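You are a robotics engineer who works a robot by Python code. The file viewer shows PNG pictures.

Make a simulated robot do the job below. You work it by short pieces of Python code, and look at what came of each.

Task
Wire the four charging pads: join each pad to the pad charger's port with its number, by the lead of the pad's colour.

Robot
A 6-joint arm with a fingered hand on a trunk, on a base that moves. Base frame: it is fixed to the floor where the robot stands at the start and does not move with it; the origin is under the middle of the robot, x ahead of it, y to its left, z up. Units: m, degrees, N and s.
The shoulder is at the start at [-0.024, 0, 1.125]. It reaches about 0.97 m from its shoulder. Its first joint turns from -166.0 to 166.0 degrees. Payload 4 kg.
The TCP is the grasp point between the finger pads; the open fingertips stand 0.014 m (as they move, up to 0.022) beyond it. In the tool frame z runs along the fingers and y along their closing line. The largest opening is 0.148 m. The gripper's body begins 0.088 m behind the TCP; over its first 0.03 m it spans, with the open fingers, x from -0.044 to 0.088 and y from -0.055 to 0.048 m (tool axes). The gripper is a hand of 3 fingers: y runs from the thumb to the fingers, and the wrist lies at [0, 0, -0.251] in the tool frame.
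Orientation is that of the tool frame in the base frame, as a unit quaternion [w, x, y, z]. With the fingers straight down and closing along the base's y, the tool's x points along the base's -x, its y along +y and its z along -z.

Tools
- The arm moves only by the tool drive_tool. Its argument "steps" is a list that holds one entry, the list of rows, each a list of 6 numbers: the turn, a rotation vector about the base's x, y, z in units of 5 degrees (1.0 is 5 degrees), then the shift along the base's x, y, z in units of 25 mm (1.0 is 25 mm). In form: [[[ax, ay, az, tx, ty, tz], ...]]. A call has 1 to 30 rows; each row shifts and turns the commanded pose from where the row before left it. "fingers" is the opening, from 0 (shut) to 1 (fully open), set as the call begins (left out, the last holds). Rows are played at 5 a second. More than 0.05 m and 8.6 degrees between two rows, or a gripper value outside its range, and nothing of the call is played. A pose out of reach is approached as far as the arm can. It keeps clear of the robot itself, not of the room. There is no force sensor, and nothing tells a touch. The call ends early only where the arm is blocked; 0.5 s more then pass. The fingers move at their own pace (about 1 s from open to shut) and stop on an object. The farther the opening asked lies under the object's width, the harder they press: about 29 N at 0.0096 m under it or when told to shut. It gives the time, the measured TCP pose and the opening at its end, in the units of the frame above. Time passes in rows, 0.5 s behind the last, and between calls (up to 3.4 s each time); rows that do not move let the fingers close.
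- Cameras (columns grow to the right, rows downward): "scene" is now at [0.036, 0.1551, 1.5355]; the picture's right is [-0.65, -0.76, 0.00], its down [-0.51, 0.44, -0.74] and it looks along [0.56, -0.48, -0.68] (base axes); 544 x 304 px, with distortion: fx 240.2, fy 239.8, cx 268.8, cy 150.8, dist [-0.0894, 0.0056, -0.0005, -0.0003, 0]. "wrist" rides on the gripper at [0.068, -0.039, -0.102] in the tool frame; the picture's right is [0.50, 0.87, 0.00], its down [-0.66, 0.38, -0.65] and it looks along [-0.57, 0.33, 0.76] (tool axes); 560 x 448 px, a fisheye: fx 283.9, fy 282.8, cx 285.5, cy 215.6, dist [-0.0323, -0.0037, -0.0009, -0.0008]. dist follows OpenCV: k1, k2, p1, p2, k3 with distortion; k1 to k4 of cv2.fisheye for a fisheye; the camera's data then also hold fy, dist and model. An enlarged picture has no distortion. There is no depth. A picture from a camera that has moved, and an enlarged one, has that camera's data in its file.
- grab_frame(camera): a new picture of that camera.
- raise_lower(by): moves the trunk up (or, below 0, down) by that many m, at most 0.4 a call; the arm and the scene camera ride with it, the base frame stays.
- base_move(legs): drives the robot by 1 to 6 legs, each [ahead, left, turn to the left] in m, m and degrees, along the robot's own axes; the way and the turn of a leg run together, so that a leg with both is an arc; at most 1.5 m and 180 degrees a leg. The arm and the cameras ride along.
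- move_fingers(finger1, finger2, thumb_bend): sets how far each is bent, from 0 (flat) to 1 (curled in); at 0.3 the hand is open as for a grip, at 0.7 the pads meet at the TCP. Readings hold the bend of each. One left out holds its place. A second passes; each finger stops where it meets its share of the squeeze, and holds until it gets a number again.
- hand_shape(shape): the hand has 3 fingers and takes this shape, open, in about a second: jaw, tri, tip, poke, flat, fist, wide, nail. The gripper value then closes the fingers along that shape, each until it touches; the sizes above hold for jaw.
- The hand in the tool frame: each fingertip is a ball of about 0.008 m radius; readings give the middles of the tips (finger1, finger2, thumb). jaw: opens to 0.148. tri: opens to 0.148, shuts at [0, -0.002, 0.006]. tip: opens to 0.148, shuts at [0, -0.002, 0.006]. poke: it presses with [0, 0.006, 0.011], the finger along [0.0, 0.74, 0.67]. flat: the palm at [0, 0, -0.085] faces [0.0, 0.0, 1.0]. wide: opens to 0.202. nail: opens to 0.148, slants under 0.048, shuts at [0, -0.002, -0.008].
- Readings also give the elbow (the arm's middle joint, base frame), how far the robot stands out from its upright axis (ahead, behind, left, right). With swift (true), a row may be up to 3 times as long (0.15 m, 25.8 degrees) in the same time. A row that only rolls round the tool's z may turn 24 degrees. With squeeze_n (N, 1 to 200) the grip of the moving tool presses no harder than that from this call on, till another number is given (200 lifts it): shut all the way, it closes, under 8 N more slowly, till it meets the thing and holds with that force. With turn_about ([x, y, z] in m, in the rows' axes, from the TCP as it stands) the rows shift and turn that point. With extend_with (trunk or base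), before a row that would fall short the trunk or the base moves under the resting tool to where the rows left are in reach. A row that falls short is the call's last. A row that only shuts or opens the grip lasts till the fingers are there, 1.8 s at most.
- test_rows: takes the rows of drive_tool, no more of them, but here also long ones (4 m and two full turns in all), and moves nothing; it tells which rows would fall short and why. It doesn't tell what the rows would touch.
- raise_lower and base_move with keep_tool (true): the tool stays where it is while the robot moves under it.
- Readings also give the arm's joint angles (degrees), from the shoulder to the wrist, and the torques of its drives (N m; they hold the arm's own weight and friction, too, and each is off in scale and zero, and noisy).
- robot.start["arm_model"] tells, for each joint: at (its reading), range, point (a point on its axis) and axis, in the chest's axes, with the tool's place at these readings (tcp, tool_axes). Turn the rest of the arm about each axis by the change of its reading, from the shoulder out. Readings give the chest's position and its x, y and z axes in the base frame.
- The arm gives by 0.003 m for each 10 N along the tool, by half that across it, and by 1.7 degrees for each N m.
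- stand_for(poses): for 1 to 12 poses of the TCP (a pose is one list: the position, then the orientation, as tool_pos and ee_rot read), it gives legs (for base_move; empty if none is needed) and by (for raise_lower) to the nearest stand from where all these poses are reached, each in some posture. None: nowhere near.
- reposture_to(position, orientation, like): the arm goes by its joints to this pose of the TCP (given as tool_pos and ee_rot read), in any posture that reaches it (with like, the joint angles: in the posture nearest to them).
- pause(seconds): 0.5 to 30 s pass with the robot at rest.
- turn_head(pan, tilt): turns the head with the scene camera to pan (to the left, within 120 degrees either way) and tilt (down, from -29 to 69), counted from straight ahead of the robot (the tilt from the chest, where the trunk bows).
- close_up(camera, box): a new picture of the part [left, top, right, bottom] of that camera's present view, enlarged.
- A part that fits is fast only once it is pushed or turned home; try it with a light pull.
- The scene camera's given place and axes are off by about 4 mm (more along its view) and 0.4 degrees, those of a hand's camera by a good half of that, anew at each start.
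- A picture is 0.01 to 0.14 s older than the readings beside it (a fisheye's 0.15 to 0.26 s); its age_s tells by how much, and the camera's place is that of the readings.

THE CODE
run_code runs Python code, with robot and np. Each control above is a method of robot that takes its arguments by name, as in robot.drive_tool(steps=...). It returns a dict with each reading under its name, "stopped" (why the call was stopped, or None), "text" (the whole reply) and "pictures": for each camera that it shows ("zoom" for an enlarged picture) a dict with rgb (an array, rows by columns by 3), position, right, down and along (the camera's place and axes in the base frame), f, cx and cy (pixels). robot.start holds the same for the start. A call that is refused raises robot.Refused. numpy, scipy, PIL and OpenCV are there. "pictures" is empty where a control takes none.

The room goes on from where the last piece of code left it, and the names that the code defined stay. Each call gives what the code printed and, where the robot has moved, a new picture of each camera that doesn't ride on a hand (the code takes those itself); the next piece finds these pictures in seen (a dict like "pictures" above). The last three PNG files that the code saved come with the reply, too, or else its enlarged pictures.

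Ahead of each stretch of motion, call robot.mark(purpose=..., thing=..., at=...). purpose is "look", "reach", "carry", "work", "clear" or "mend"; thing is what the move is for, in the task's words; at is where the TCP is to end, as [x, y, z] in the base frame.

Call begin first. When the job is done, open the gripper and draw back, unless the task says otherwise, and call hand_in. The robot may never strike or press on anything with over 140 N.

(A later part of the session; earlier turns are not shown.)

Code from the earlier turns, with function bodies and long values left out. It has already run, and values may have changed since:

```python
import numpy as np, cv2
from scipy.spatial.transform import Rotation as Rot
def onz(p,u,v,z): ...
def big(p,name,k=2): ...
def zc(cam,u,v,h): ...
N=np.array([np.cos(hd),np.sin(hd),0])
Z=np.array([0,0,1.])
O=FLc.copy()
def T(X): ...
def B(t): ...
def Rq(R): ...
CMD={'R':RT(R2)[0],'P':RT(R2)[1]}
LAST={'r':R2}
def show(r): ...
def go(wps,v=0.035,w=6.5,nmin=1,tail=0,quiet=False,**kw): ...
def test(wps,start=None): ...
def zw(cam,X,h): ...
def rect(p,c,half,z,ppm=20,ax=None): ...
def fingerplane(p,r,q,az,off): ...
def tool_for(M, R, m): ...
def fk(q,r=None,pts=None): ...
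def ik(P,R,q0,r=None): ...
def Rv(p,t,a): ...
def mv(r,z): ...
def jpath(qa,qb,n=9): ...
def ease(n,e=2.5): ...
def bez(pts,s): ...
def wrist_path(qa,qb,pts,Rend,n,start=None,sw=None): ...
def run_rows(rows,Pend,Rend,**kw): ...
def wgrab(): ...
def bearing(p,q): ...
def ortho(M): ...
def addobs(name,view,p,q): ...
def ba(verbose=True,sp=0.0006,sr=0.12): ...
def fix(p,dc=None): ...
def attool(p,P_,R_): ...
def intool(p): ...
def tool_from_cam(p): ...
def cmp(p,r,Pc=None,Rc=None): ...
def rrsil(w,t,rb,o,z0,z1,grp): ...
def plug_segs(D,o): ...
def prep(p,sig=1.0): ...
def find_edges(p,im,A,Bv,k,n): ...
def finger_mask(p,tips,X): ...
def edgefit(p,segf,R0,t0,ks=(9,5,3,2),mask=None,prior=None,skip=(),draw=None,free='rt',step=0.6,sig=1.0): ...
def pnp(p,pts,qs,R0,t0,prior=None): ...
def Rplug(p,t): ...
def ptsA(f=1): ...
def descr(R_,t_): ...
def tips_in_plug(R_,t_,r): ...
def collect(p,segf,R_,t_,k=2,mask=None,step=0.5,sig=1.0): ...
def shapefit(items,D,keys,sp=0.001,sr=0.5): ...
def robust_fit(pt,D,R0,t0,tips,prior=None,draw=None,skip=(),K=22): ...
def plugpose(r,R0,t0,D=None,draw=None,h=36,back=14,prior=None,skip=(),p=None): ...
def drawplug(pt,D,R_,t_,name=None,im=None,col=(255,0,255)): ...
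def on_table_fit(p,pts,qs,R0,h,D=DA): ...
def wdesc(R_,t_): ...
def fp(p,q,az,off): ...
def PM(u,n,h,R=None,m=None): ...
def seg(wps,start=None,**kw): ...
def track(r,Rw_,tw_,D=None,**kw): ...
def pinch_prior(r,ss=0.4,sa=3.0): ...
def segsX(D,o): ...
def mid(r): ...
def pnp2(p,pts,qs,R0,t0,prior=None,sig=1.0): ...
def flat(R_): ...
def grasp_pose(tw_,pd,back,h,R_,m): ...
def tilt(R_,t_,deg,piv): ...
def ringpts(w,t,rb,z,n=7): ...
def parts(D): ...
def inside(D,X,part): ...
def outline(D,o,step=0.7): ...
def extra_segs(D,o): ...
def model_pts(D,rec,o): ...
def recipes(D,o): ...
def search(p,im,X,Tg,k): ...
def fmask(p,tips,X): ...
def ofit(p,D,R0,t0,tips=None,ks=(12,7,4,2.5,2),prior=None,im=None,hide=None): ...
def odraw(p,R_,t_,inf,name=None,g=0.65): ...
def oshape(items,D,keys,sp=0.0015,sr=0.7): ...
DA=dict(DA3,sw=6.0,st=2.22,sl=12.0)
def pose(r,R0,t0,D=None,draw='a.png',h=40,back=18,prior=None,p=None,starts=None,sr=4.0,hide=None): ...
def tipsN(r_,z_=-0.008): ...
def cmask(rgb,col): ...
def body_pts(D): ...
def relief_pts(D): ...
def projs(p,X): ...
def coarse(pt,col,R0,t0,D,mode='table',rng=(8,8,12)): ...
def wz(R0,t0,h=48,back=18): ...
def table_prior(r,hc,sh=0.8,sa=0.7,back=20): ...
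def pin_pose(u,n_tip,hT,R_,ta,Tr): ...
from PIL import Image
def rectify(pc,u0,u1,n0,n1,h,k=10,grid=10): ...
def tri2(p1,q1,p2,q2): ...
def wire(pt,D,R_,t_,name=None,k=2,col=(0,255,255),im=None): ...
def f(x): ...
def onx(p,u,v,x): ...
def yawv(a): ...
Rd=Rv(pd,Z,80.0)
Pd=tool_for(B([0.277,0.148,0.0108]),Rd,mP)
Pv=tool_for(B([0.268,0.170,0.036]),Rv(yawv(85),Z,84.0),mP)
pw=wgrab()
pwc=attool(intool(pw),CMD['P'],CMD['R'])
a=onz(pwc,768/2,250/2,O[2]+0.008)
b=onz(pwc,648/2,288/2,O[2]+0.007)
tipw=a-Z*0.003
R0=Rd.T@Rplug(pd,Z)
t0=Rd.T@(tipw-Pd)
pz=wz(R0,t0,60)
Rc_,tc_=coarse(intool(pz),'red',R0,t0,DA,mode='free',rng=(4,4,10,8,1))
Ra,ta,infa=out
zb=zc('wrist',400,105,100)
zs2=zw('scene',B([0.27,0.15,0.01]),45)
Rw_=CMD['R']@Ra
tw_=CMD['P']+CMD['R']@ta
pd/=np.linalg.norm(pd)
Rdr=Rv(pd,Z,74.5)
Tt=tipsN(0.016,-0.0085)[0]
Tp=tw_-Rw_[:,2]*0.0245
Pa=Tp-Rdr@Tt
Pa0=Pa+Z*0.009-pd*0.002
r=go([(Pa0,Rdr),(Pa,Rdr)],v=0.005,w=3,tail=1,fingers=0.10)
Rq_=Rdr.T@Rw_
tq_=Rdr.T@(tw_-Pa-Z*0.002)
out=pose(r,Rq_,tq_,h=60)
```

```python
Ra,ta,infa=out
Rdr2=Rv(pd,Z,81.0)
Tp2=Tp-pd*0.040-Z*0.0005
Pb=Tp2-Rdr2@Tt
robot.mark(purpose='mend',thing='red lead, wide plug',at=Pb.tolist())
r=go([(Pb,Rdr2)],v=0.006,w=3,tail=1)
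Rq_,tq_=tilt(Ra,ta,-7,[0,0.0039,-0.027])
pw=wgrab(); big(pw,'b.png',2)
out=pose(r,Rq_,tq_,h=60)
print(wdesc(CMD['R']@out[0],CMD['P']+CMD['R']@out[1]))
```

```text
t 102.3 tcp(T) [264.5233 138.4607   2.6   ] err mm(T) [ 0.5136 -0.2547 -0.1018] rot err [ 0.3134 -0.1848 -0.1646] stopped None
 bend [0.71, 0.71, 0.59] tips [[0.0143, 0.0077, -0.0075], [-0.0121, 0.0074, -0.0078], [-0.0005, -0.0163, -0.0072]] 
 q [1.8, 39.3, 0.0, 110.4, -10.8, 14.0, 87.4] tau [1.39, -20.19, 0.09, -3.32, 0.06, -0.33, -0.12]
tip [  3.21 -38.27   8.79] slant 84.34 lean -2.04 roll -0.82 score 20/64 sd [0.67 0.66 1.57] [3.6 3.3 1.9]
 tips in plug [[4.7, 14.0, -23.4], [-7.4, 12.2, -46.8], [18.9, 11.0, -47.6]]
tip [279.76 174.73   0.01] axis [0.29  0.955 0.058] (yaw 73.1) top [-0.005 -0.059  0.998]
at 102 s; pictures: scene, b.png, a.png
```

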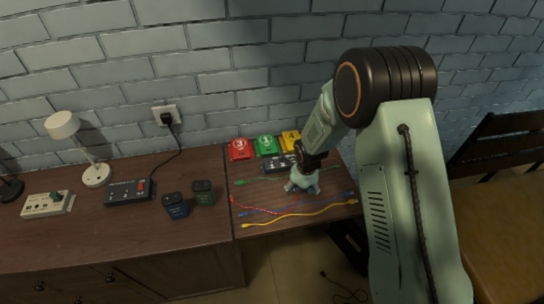

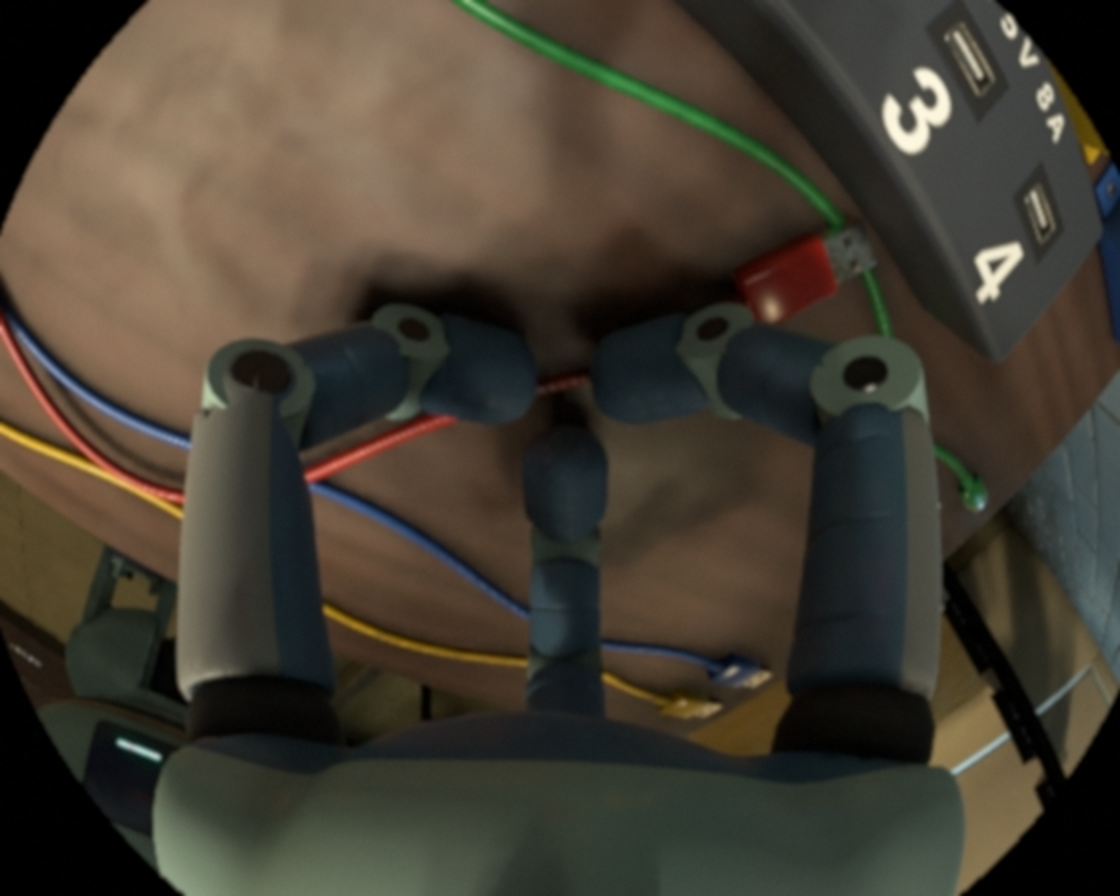

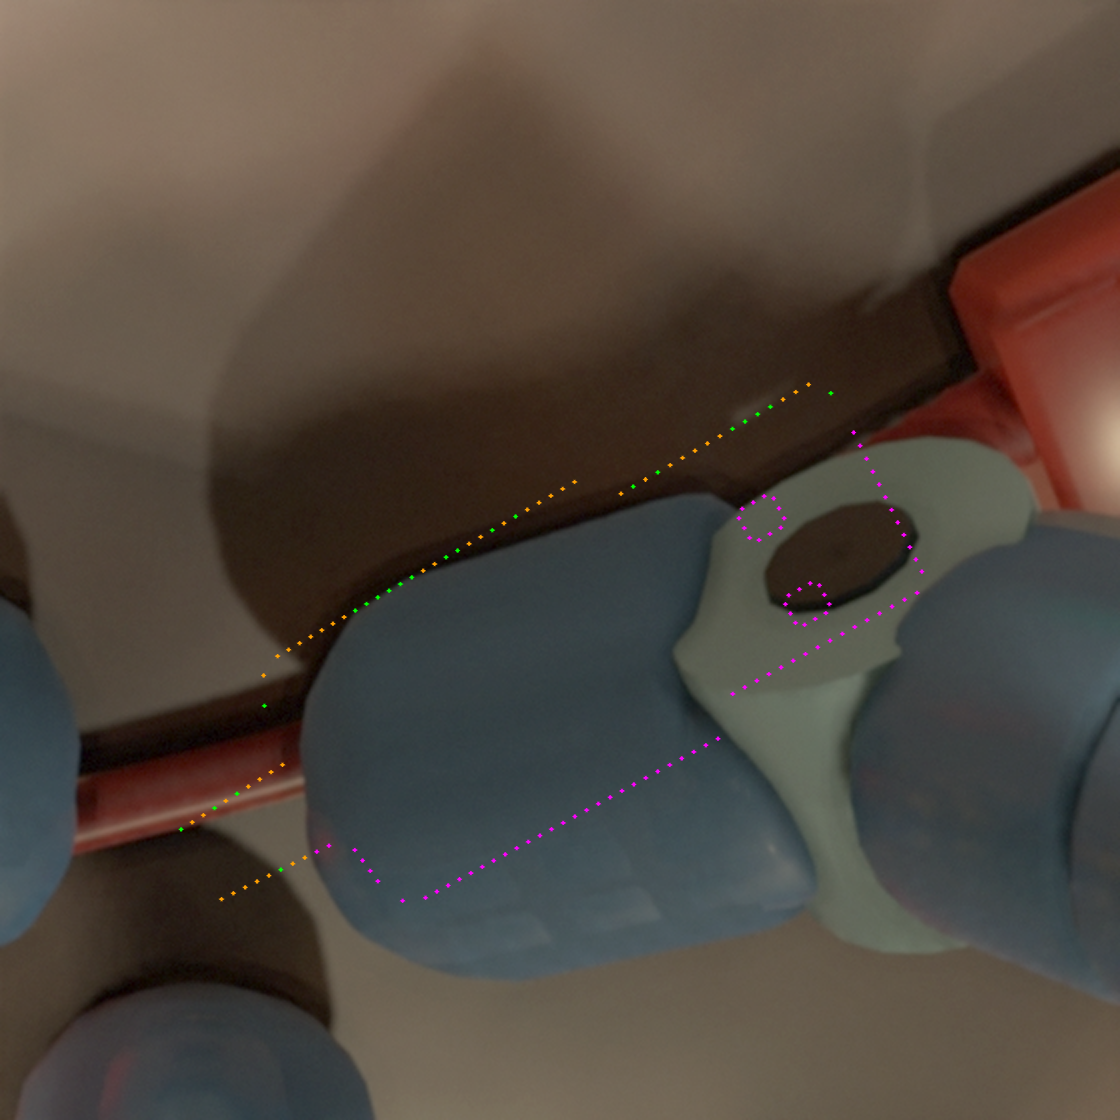

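```python
R0=CMD['R'].T@Rw_; t0=CMD['R'].T@(tw_-CMD['P'])
out=pose(r,R0,t0,h=44,draw=None)
Rw_=CMD['R']@out[0]; tw_=CMD['P']+CMD['R']@out[1]; print(wdesc(Rw_,tw_))
R60=Rot.from_euler('z',60,degrees=True).as_matrix()
R2=Rv(yawv(86),Z,90.0)@R60
t2=tipsN(0.0205); m2=(t2[0]+t2[2])/2
Mw=tw_-Rw_[:,2]*0.0265; Mw[2]=O[2]+0.0088
Pg=Mw-R2@m2; Pg0=Pg+Z*0.010
print([np.round(T(Pg+R2@t_)*1000,1) for t_ in t2])
Pv=CMD['P']+Z*0.012+N*0.012; Rvv=Rv(yawv(57),Z,84.0)
test([(Pv,Rvv),(Pg0,R2)])
robot.mark(purpose='mend',thing='red lead, wide plug',at=Pg0.tolist())
r=go([(Pv,Rvv),(Pg0,R2)],v=0.010,w=7,tail=2,fingers=0.17)
pw=wgrab(); big(pw,'b.png',2)
out=pose(r,R2.T@Rw_,R2.T@(tw_-Pg0),h=48)
print(wdesc(CMD['R']@out[0],CMD['P']+CMD['R']@out[1]))
```

```text
tip [  0.84 -77.97   9.56] slant 83.28 lean -0.33 roll -1.14 score 130/146 sd [0.04 0.15 0.22] [0.5 0.4 0.2]
 tips in plug [[1.9, 9.7, -63.3], [-11.0, 7.5, -86.3], [15.3, 6.2, -87.8]]
tip [290.29 212.7    5.45] axis [0.319 0.947 0.04 ] (yaw 71.4) top [ 0.006 -0.044  0.999]
[array([299.5, 186.4,   8.8]), array([279.7, 156.9,   8.8]), array([264.1, 188.8,   8.8])]
every row is in reach
fingertips at the last pose, as now bent (base frame): [[0.664, -0.425, 0.82], [0.647, -0.405, 0.819], [0.674, -0.399, 0.819]]
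t 104.7 tcp(T) [282.3825 175.8144  10.9   ] err mm(T) [ 1.2627 -1.562   0.1   ] rot err [ 0.0625 -0.3569  0.0733] stopped None
 bend [0.68, 0.69, 0.56] tips [[0.0181, 0.01, -0.0079], [-0.0181, 0.0108, -0.0085], [0.0002, -0.0213, -0.008]] 
 q [4.6, 44.6, 0.0, 93.5, 0.5, 34.2, 118.9] tau [1.61, -22.49, 0.47, -4.67, -0.14, -0.36, -0.12]
tip [-28.42 -24.36   3.41] slant 97.16 lean -44.90 roll -5.70 score 66/137 sd [0.14 0.12 0.41] [0.8 0.5 0.2]
 tips in plug [[-17.0, 13.4, -21.4], [-8.3, 17.0, -56.3], [17.9, 14.0, -30.4]]
tip [290.56 213.6    7.39] axis [0.322 0.943 0.088] (yaw 71.1) top [-0.018 -0.087  0.996]
at 105 s; pictures: scene, b.png, a.png
```

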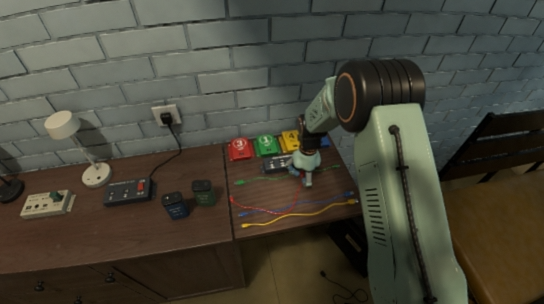

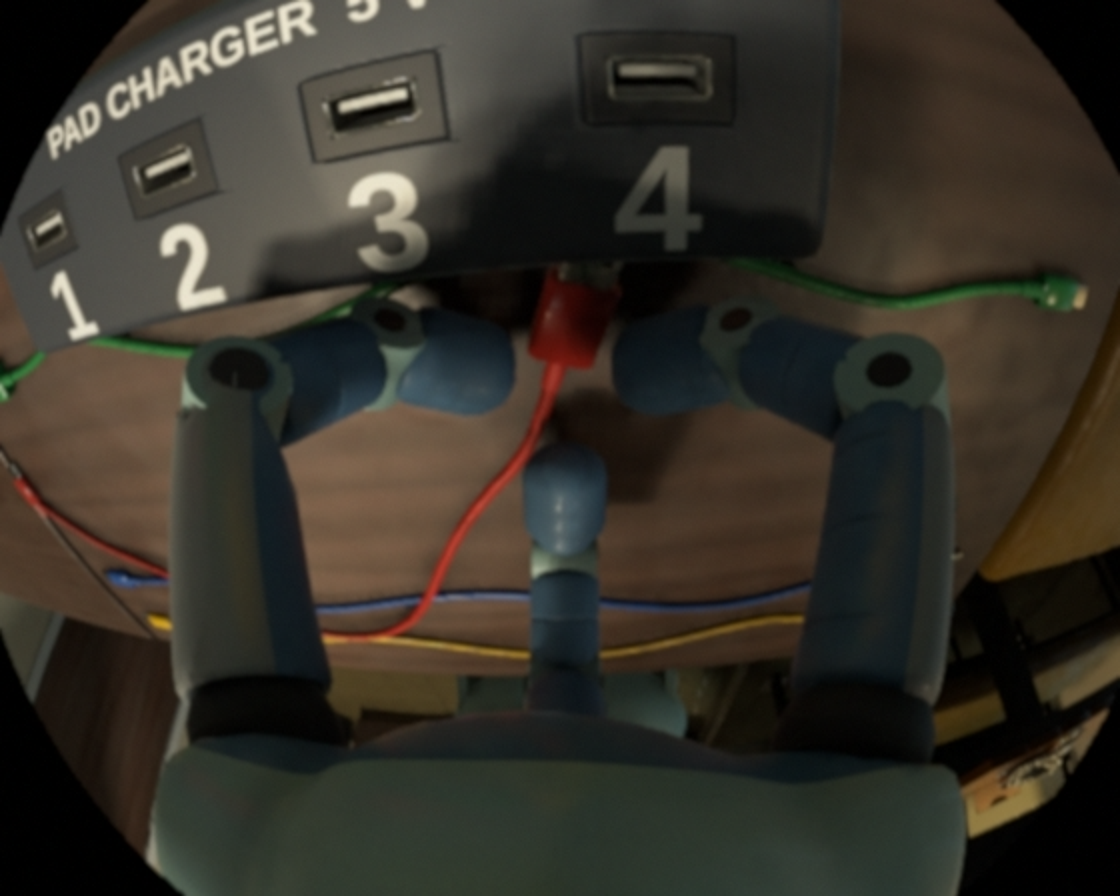

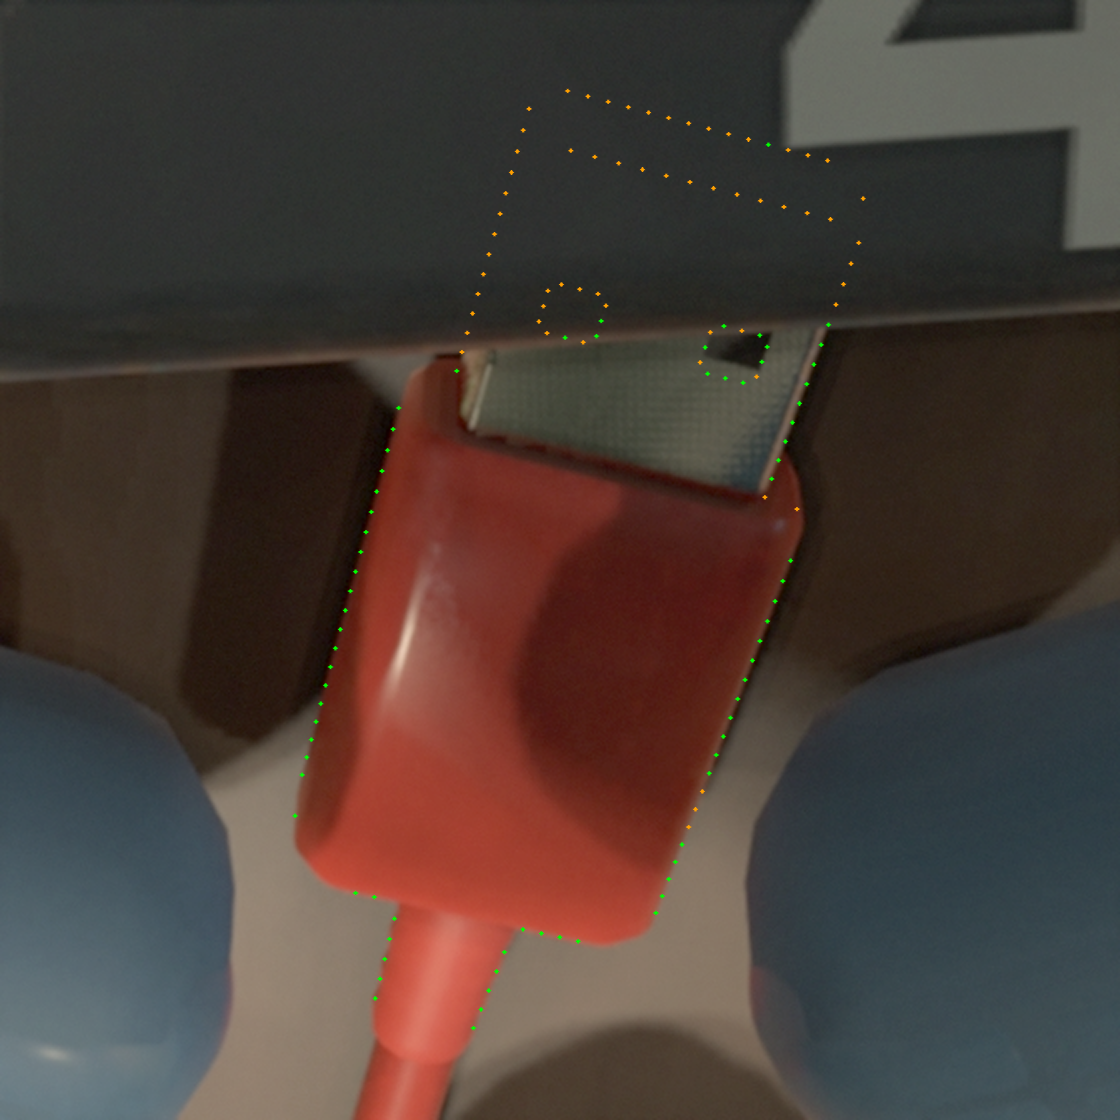

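```python
Ra,ta,infa=out
robot.mark(purpose='mend',thing='red lead, wide plug',at=Pg.tolist())
r=go([(Pg,R2)],v=0.004)
r=go([(Pg,R2)],nmin=5,fingers=0.07,squeeze_n=4)
out=pose(r,Ra,ta-np.array([0,0,0.009]),h=48)
```

```text
t 106.0 tcp(T) [281.6996 176.3376   1.4   ] err mm(T) [ 0.5799 -1.0388  0.6   ] rot err [ 0.0625 -0.3569  0.0733] stopped None
 bend [0.68, 0.69, 0.56] tips [[0.0181, 0.01, -0.0079], [-0.0181, 0.0108, -0.0085], [0.0002, -0.0213, -0.008]] 
 q [4.6, 45.7, 0.0, 93.0, 0.5, 33.5, 118.8] tau [1.25, -22.31, 0.13, -4.66, -0.03, -0.36, -0.08]
t 107.6 tcp(T) [281.6996 176.3376   1.4   ] err mm(T) [ 0.5799 -1.0388  0.6   ] rot err [ 0.0625 -0.3569  0.0733] stopped None
 bend [0.71, 0.73, 0.59] tips [[0.0142, 0.0096, -0.0078], [-0.0112, 0.007, -0.0089], [-0.0008, -0.0161, -0.0083]] 
 q [4.6, 45.7, 0.0, 93.0, 0.5, 33.5, 118.8] tau [1.5, -22.03, 0.45, -4.36, -0.04, -0.28, -0.08]
tip [-27.04 -25.12  -3.92] slant 92.03 lean -43.33 roll -3.36 score 45/123 sd [0.18 0.19 0.52] [1.1 0.7 0.2]
 tips in plug [[-14.9, 5.0, -25.1], [-6.4, 6.5, -49.2], [13.6, 4.8, -33.8]]
at 108 s; pictures: scene, a.png
```

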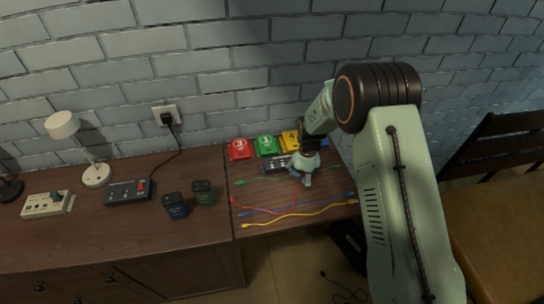

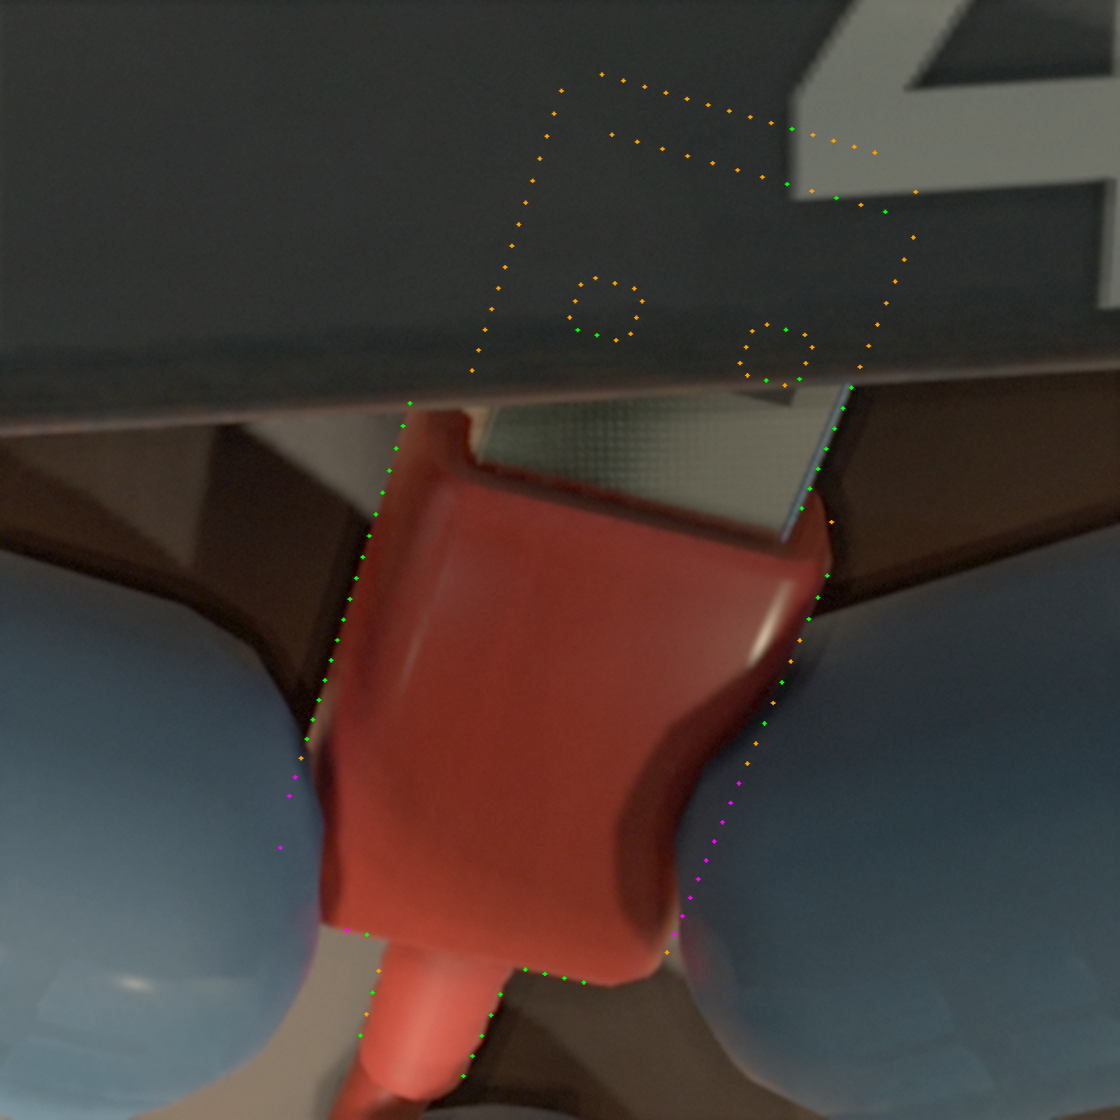

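```python
Ra,ta,infa=out
P1_=Pg+Z*0.003-pd*0.008; P2_=Pg+Z*0.003-pd*0.034; P3_=Pg+Z*0.0008-pd*0.042
robot.mark(purpose='mend',thing='red lead, wide plug',at=P3_.tolist())
r=go([(P1_,R2),(P2_,R2),(P3_,R2)],v=0.008,tail=1)
pw=wgrab(); big(pw,'b.png',2)
out=pose(r,Ra,ta,h=48)
print(wdesc(CMD['R']@out[0],CMD['P']+CMD['R']@out[1]))
```

```text
t 109.4 tcp(T) [268.8114 135.3798   4.3   ] err mm(T) [ 1.3234 -2.2704  2.7   ] rot err [ 0.0625 -0.3569  0.0733] stopped None
 bend [0.7, 0.74, 0.59] tips [[0.0137, 0.0099, -0.0081], [-0.0098, 0.0055, -0.0104], [-0.0008, -0.0161, -0.0083]] 
 q [3.5, 41.8, 0.0, 102.5, 0.3, 27.9, 120.1] tau [1.18, -20.97, 0.25, -3.63, 0.01, -0.14, -0.07]
tip [-26.77 -24.11  -3.89] slant 94.18 lean -45.17 roll -5.94 score 84/119 sd [0.09 0.07 0.26] [0.5 0.4 0.1]
 tips in plug [[-14.6, 6.3, -25.1], [-4.0, 9.1, -46.5], [14.3, 5.3, -32.3]]
tip [277.43 172.28   5.49] axis [0.321 0.946 0.051] (yaw 71.2) top [ 0.033 -0.065  0.997]
at 109 s; pictures: scene, b.png, a.png
```

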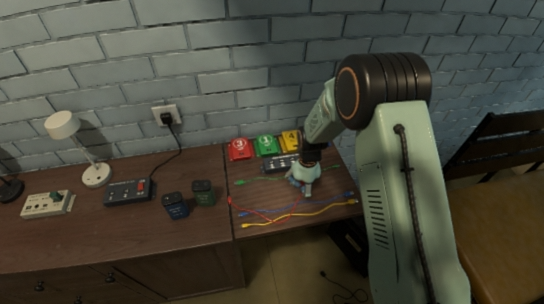

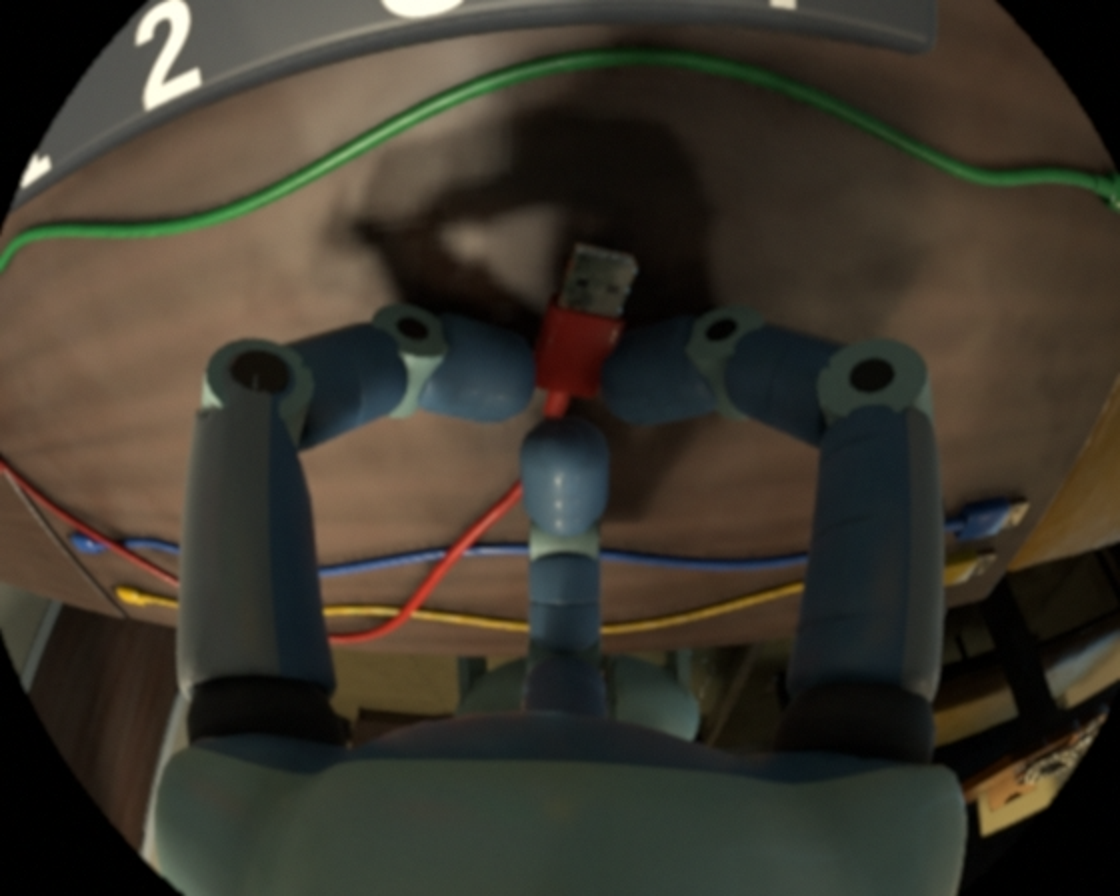

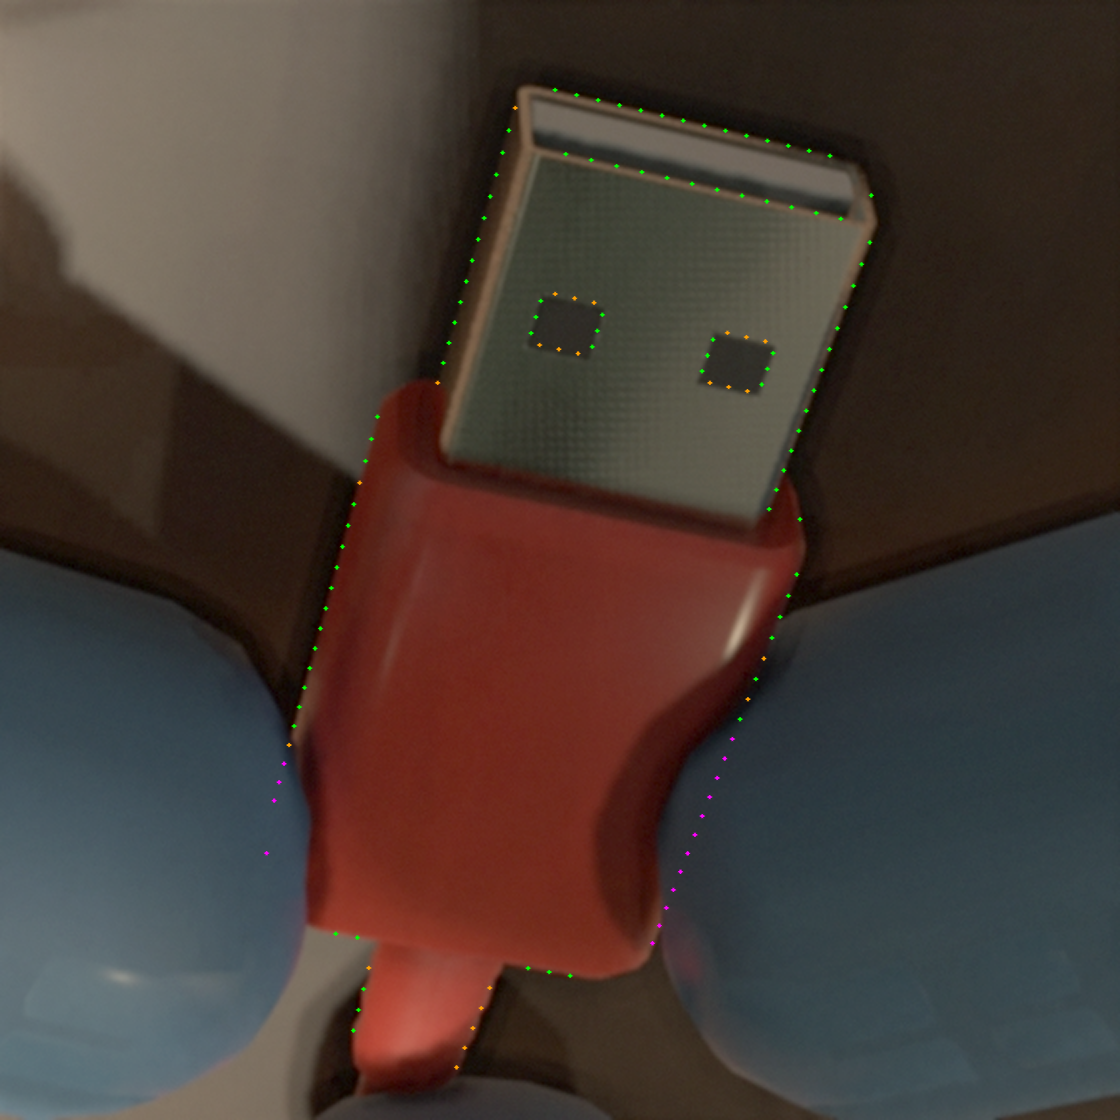

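```python
Ra,ta,infa=out
Rw_=CMD['R']@Ra; tw_=CMD['P']+CMD['R']@ta
pd=Rw_[:,2]*[1,1,0]; pd/=np.linalg.norm(pd)
def RF(pd,a): return Rv(pd,Z,a)@R60
def mF(r_,z_=-0.008):
    t_=tipsN(r_,z_); return (t_[0]+t_[2])/2
RgF=RF(pd,106.0)
Mw=tw_-Rw_[:,2]*0.0225; Mw[2]=O[2]+0.0087
Pg=Mw-RgF@mF(0.0175)
print([np.round(T(Pg+RgF@t_)*1000,1) for t_ in tipsN(0.021)])
Rm_=Rot.from_rotvec(0.5*Rot.from_matrix(RgF@CMD['R'].T).as_rotvec()).as_matrix()@CMD['R']
Pm=(CMD['P']+Pg)/2+Z*0.003
robot.mark(purpose='reach',thing='red lead, wide plug',at=Pg.tolist())
r=go([(Pm,Rm_),(Pg,RgF)],v=0.003,w=4,tail=1,fingers=0.18)
out=pose(r,RgF.T@Rplug(pd,Z),RgF.T@(np.r_[tw_[:2],O[2]+0.003]-Pg),h=52)
print(wdesc(CMD['R']@out[0],CMD['P']+CMD['R']@out[1]))
```

```text
[array([288. , 146.7,   8.2]), array([261. , 123.9,  16.9]), array([253.5, 158.4,   8.2])]
t 111.0 tcp(T) [268.4094 140.7991   4.2   ] err mm(T) [ 1.6209 -0.1511  0.7783] rot err [ 0.0426 -0.2726 -0.1455] stopped None
 bend [0.68, 0.68, 0.56] tips [[0.0183, 0.0114, -0.0081], [-0.0182, 0.0108, -0.0072], [-0.0005, -0.0224, -0.0087]] 
 q [5.2, 49.6, 0.0, 85.3, 5.2, 53.0, 129.7] tau [1.75, -22.64, 0.44, -4.54, 0.08, 0.01, -0.12]
tip [-26.38 -17.81  -7.05] slant 114.03 lean -54.69 roll -21.16 score 90/121 sd [0.11 0.07 0.26] [0.5 0.4 0.2]
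 tips in plug [[-17.7, 6.3, -19.9], [-0.4, 12.6, -51.4], [20.9, 6.4, -21.1]]
tip [279.34 170.97   1.45] axis [ 0.367  0.929 -0.041] (yaw 68.4) top [0.021 0.036 0.999]
at 111 s; pictures: scene, a.png
```

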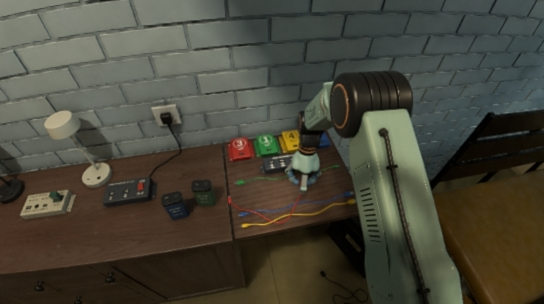

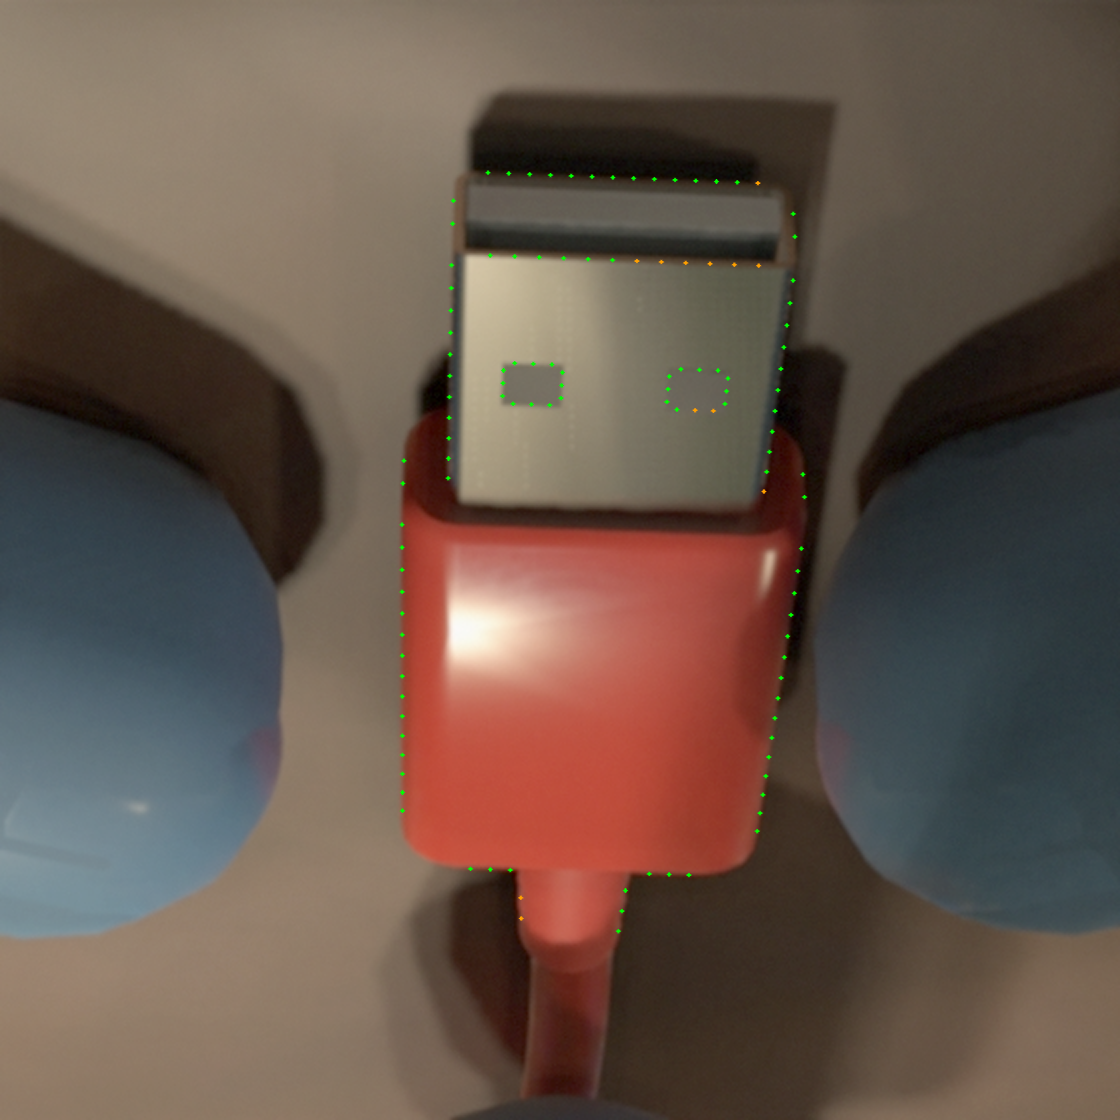

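```python
def descF(R_,t_):
    Rr=R60@R_; tt=R60@t_
    return descr(Rr,tt)
Ra,ta,infa=out
sd_=np.cross(Z,pd)
pd=yawv(69.3); RgF2=RF(pd,106.0)
Mg=Pg+RgF@mF(0.0175)-sd_*0.0014-Z*0.0012
Pg2=Mg-RgF2@mF(0.0175)
r=go([(Pg2,RgF2)],nmin=2,tail=3,fingers=0.075,squeeze_n=4)
Rq_=RgF2.T@RgF@Ra; tq_=RgF2.T@(Pg+RgF@ta-Pg2)
out=pose(r,Rq_,tq_,h=52)
print(descF(*out[:2]))
```

```text
t 112.4 tcp(T) [268.3192 139.7258   4.    ] err mm(T) [ 0.5441 -0.8957  1.7783] rot err [ 0.1764 -0.1766  0.2702] stopped None
 bend [0.71, 0.73, 0.59] tips [[0.0134, 0.0093, -0.0079], [-0.0122, 0.0059, -0.0098], [-0.0006, -0.0155, -0.0082]] 
 q [5.5, 49.6, 0.0, 85.6, 5.7, 52.7, 130.6] tau [1.66, -22.33, 0.37, -4.1, -0.05, -0.01, -0.04]
tip [-25.25 -16.99  -8.81] slant 115.76 lean -51.61 roll -22.67 score 67/95 sd [0.14 0.09 0.33] [0.4 0.3 0.2]
 tips in plug [[-14.7, 5.6, -21.5], [-0.7, 12.9, -42.1], [13.7, 5.6, -23.8]]
tip [  2.08 -30.36  -8.81] slant 105.73 lean 5.30 roll -0.46
at 112 s; pictures: scene, a.png
```

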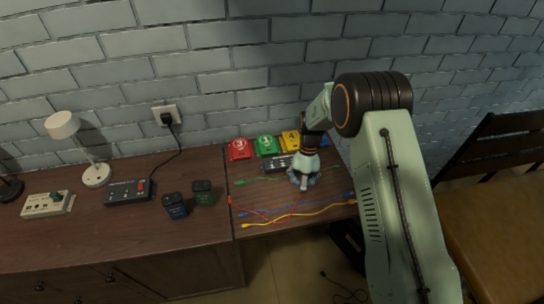

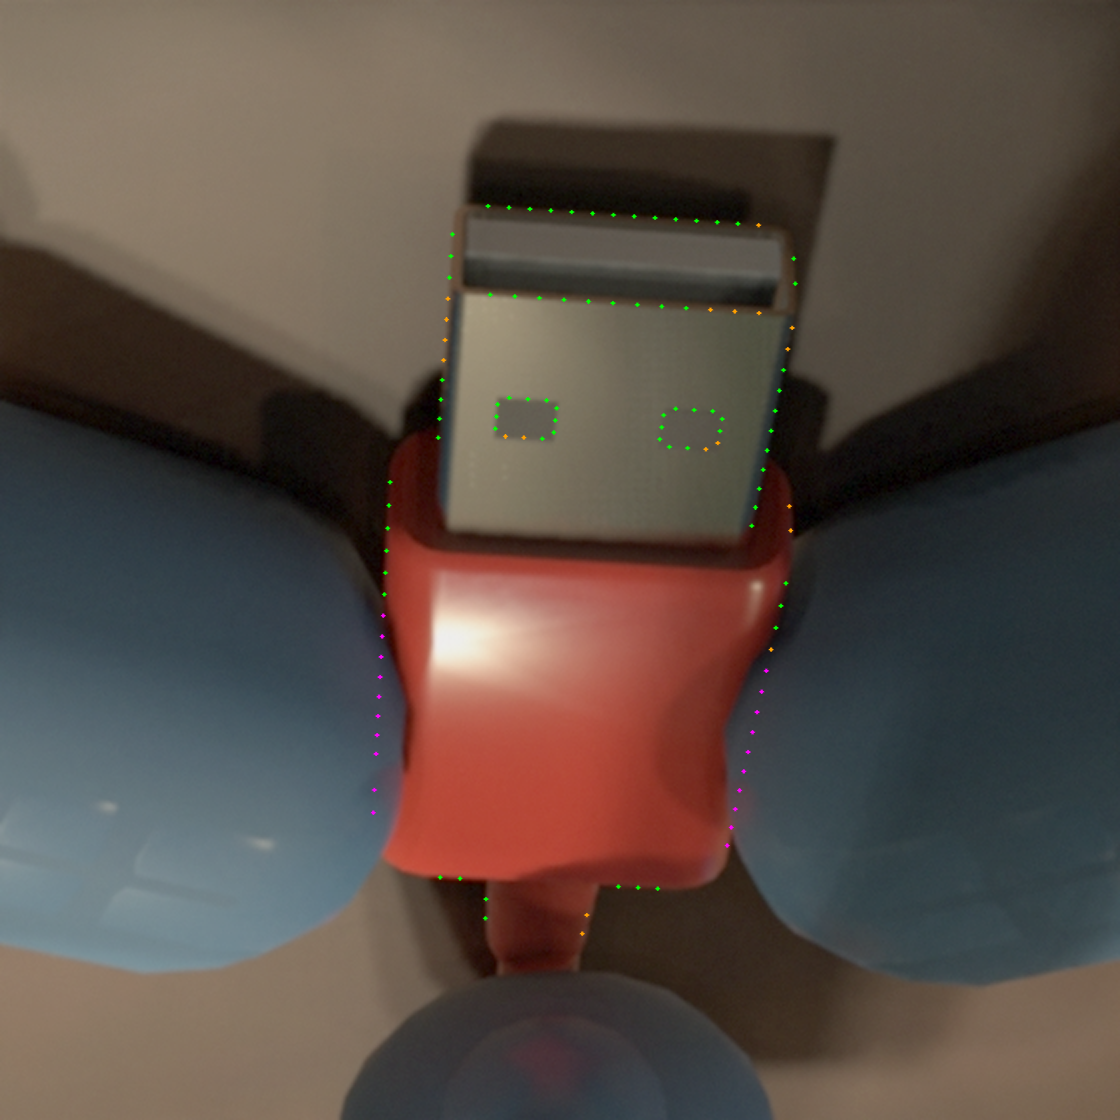

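```python
Ra,ta,infa=out
mP=(np.array(r['fingertips'][0])+np.array(r['fingertips'][2]))/2
r=robot.move_fingers(finger2=0.42); LAST['r']=r; show(r)
Rl1=RF(yawv(80),103.0); Pl1=B([0.274,0.158,0.028])-Rl1@mP
Rl2=RF(yawv(108),88.0); Pl2=B([0.283,0.183,0.047])-Rl2@mP
robot.mark(purpose='carry',thing='red lead, wide plug',at=Pl2.tolist())
r=go([(Pl1,Rl1),(Pl2,Rl2)],v=0.008,w=6,tail=1,squeeze_n=9)
pw=wgrab(); big(pw,'b.png',2)
zs2=zw('scene',B([0.28,0.16,0.04]),28); big(zs2,'c.png',2)
Rq_,tq_=tilt(Ra,ta,0,[0,0.003,-0.0225])
out=pose(r,Rq_,tq_,h=52)
print(descF(*out[:2]))
```

```text
t 113.4 tcp(T) [268.3485 139.6302   4.    ] err mm(T) [ 0.5733 -0.9913  1.7783] rot err [ 0.1764 -0.1766  0.2702] stopped None
 bend [0.71, 0.69, 0.59] tips [[0.0134, 0.0093, -0.0079], [-0.0162, 0.0103, -0.0059], [-0.0006, -0.0155, -0.0082]] 
 q [5.5, 49.6, 0.0, 85.7, 5.7, 52.7, 130.6] tau [1.56, -22.47, 0.41, -4.38, -0.03, 0.02, -0.14]
t 115.9 tcp(T) [285.3683 176.309   40.9   ] err mm(T) [ 0.7548 -0.0576  2.1926] rot err [ 0.1429 -0.1834 -0.0768] stopped None
 bend [0.71, 0.57, 0.6] tips [[0.0134, 0.0093, -0.0079], [-0.0303, 0.0174, 0.0005], [-0.0004, -0.0168, -0.008]] 
 q [5.4, 40.4, 0.0, 96.1, 2.5, 34.0, 94.5] tau [1.45, -20.97, 0.24, -4.96, 0.03, -0.2, -0.05]
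tip [-25.59 -16.71  -8.69] slant 117.16 lean -51.96 roll -22.79 score 63/95 sd [0.16 0.1  0.35] [0.5 0.3 0.2]
 tips in plug [[-14.9, 5.7, -21.7], [-3.6, 9.6, -65.3], [14.5, 5.8, -23.0]]
tip [  1.67 -30.52  -8.69] slant 106.39 lean 4.65 roll 0.57
at 116 s; pictures: scene, b.png, c.png, a.png
```

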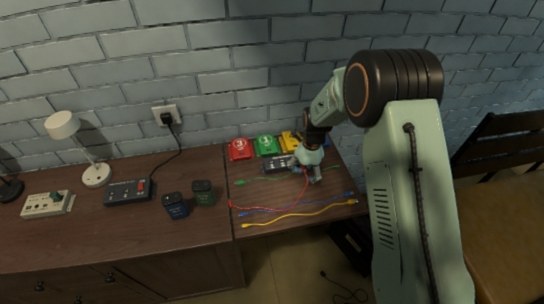

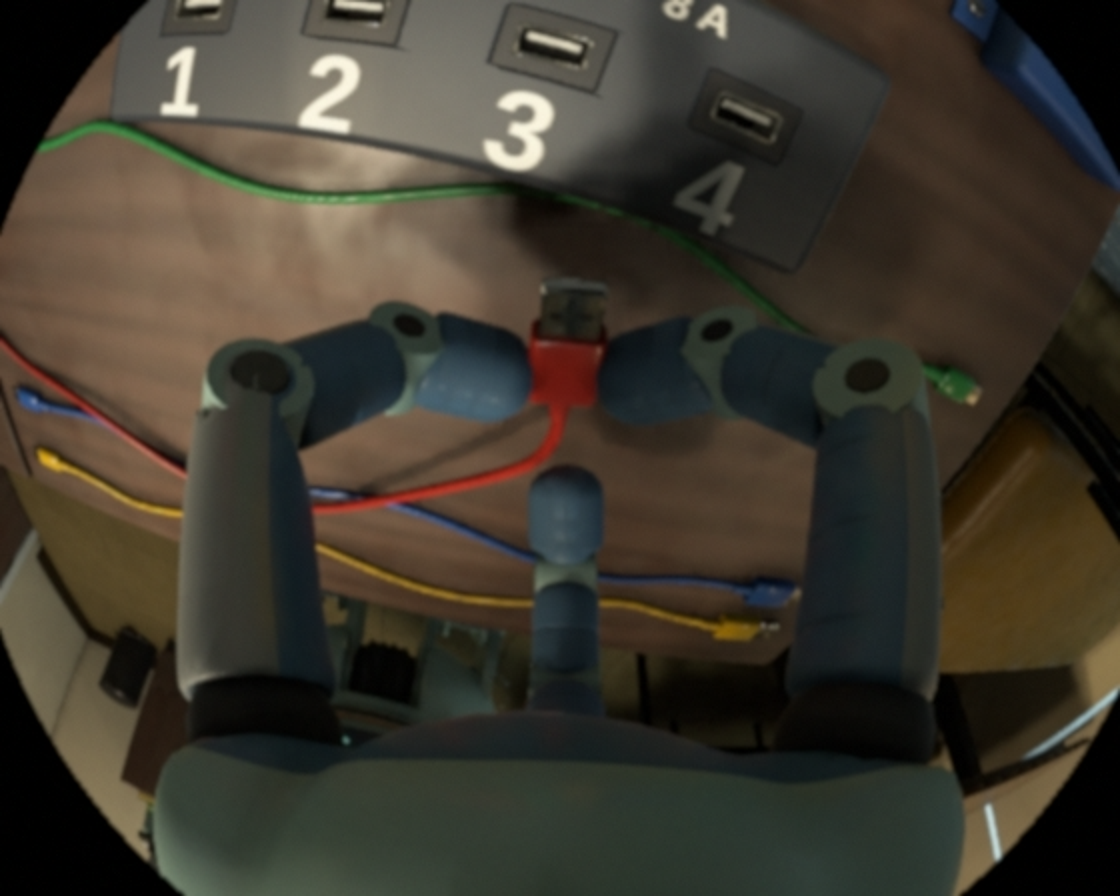

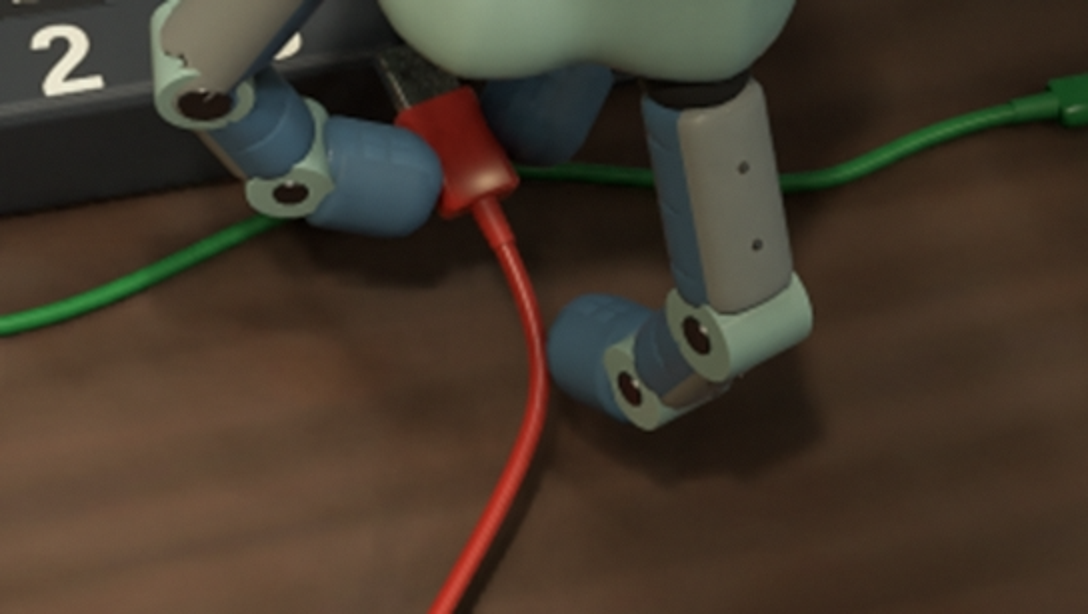

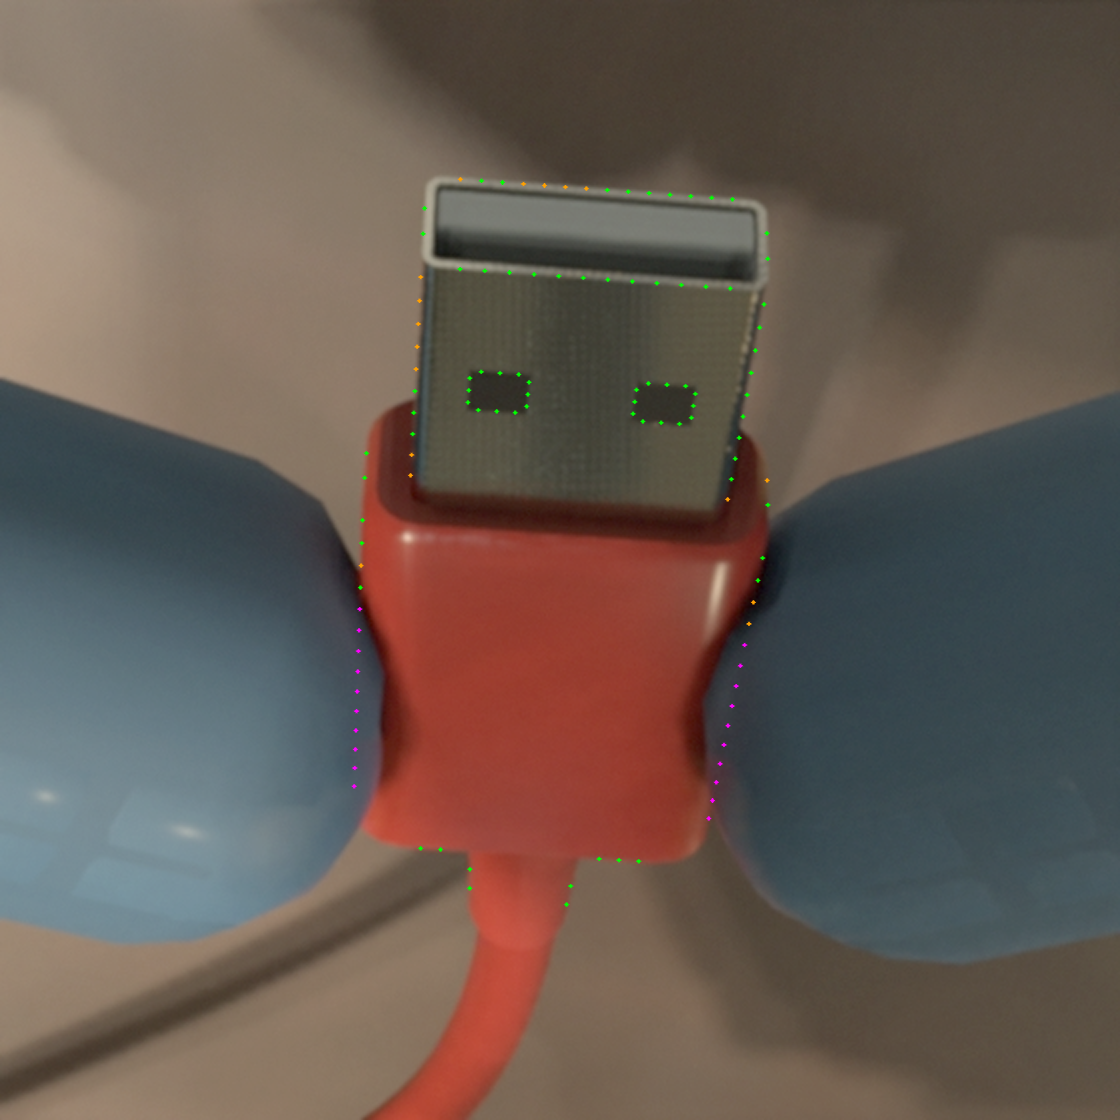

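```python
Ra,ta,infa=out
Rl3=RF(yawv(108),68.0); Pl3=B([0.283,0.185,0.052])-Rl3@mP
test([(Pl3,Rl3)])
robot.mark(purpose='carry',thing='red lead, wide plug',at=Pl3.tolist())
r=go([(Pl3,Rl3)],v=0.008,w=4,tail=1)
pw=wgrab(); big(pw,'b.png',2)
zs2=zw('scene',B([0.28,0.16,0.04]),28); big(zs2,'c.png',2)
pz=wz(Ra,ta,56)
Rc_,tc_=coarse(intool(pz),'red',Ra,ta,DA,mode='free',rng=(2,3,4,25,3))
out=pose(r,Rc_,tc_,h=52)
print(descF(*out[:2]))
```

```text
every row is in reach
fingertips at the last pose, as now bent (base frame): [[0.668, -0.428, 0.853], [0.632, -0.413, 0.83], [0.669, -0.398, 0.853]]
t 117.8 tcp(T) [283.354  180.5033  43.7   ] err mm(T) [-0.2562 -0.9511  1.8208] rot err [ 0.1192 -0.0305 -0.4166] stopped None
 bend [0.71, 0.57, 0.6] tips [[0.0134, 0.0093, -0.0079], [-0.0303, 0.0174, 0.0005], [0.0003, -0.0162, -0.0083]] 
 q [9.4, 35.8, 0.0, 111.7, 65.6, 12.1, 29.8] tau [1.53, -19.5, 0.62, -4.27, 0.11, -0.15, -0.14]
coarse [ -0.2  -2.4   1.4 -16.1   0.3] -1607
tip [-21.1  -13.74 -15.44] slant 141.54 lean -44.12 roll -40.38 score 36/80 sd [0.26 0.15 0.48] [0.5 0.3 0.3]
 tips in plug [[-14.3, 3.4, -18.7], [-1.7, 20.6, -58.7], [14.4, 4.1, -18.5]]
tip [  1.35 -25.14 -15.44] slant 124.23 lean 2.21 roll 2.35
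at 118 s; pictures: scene, b.png, c.png, a.png
```

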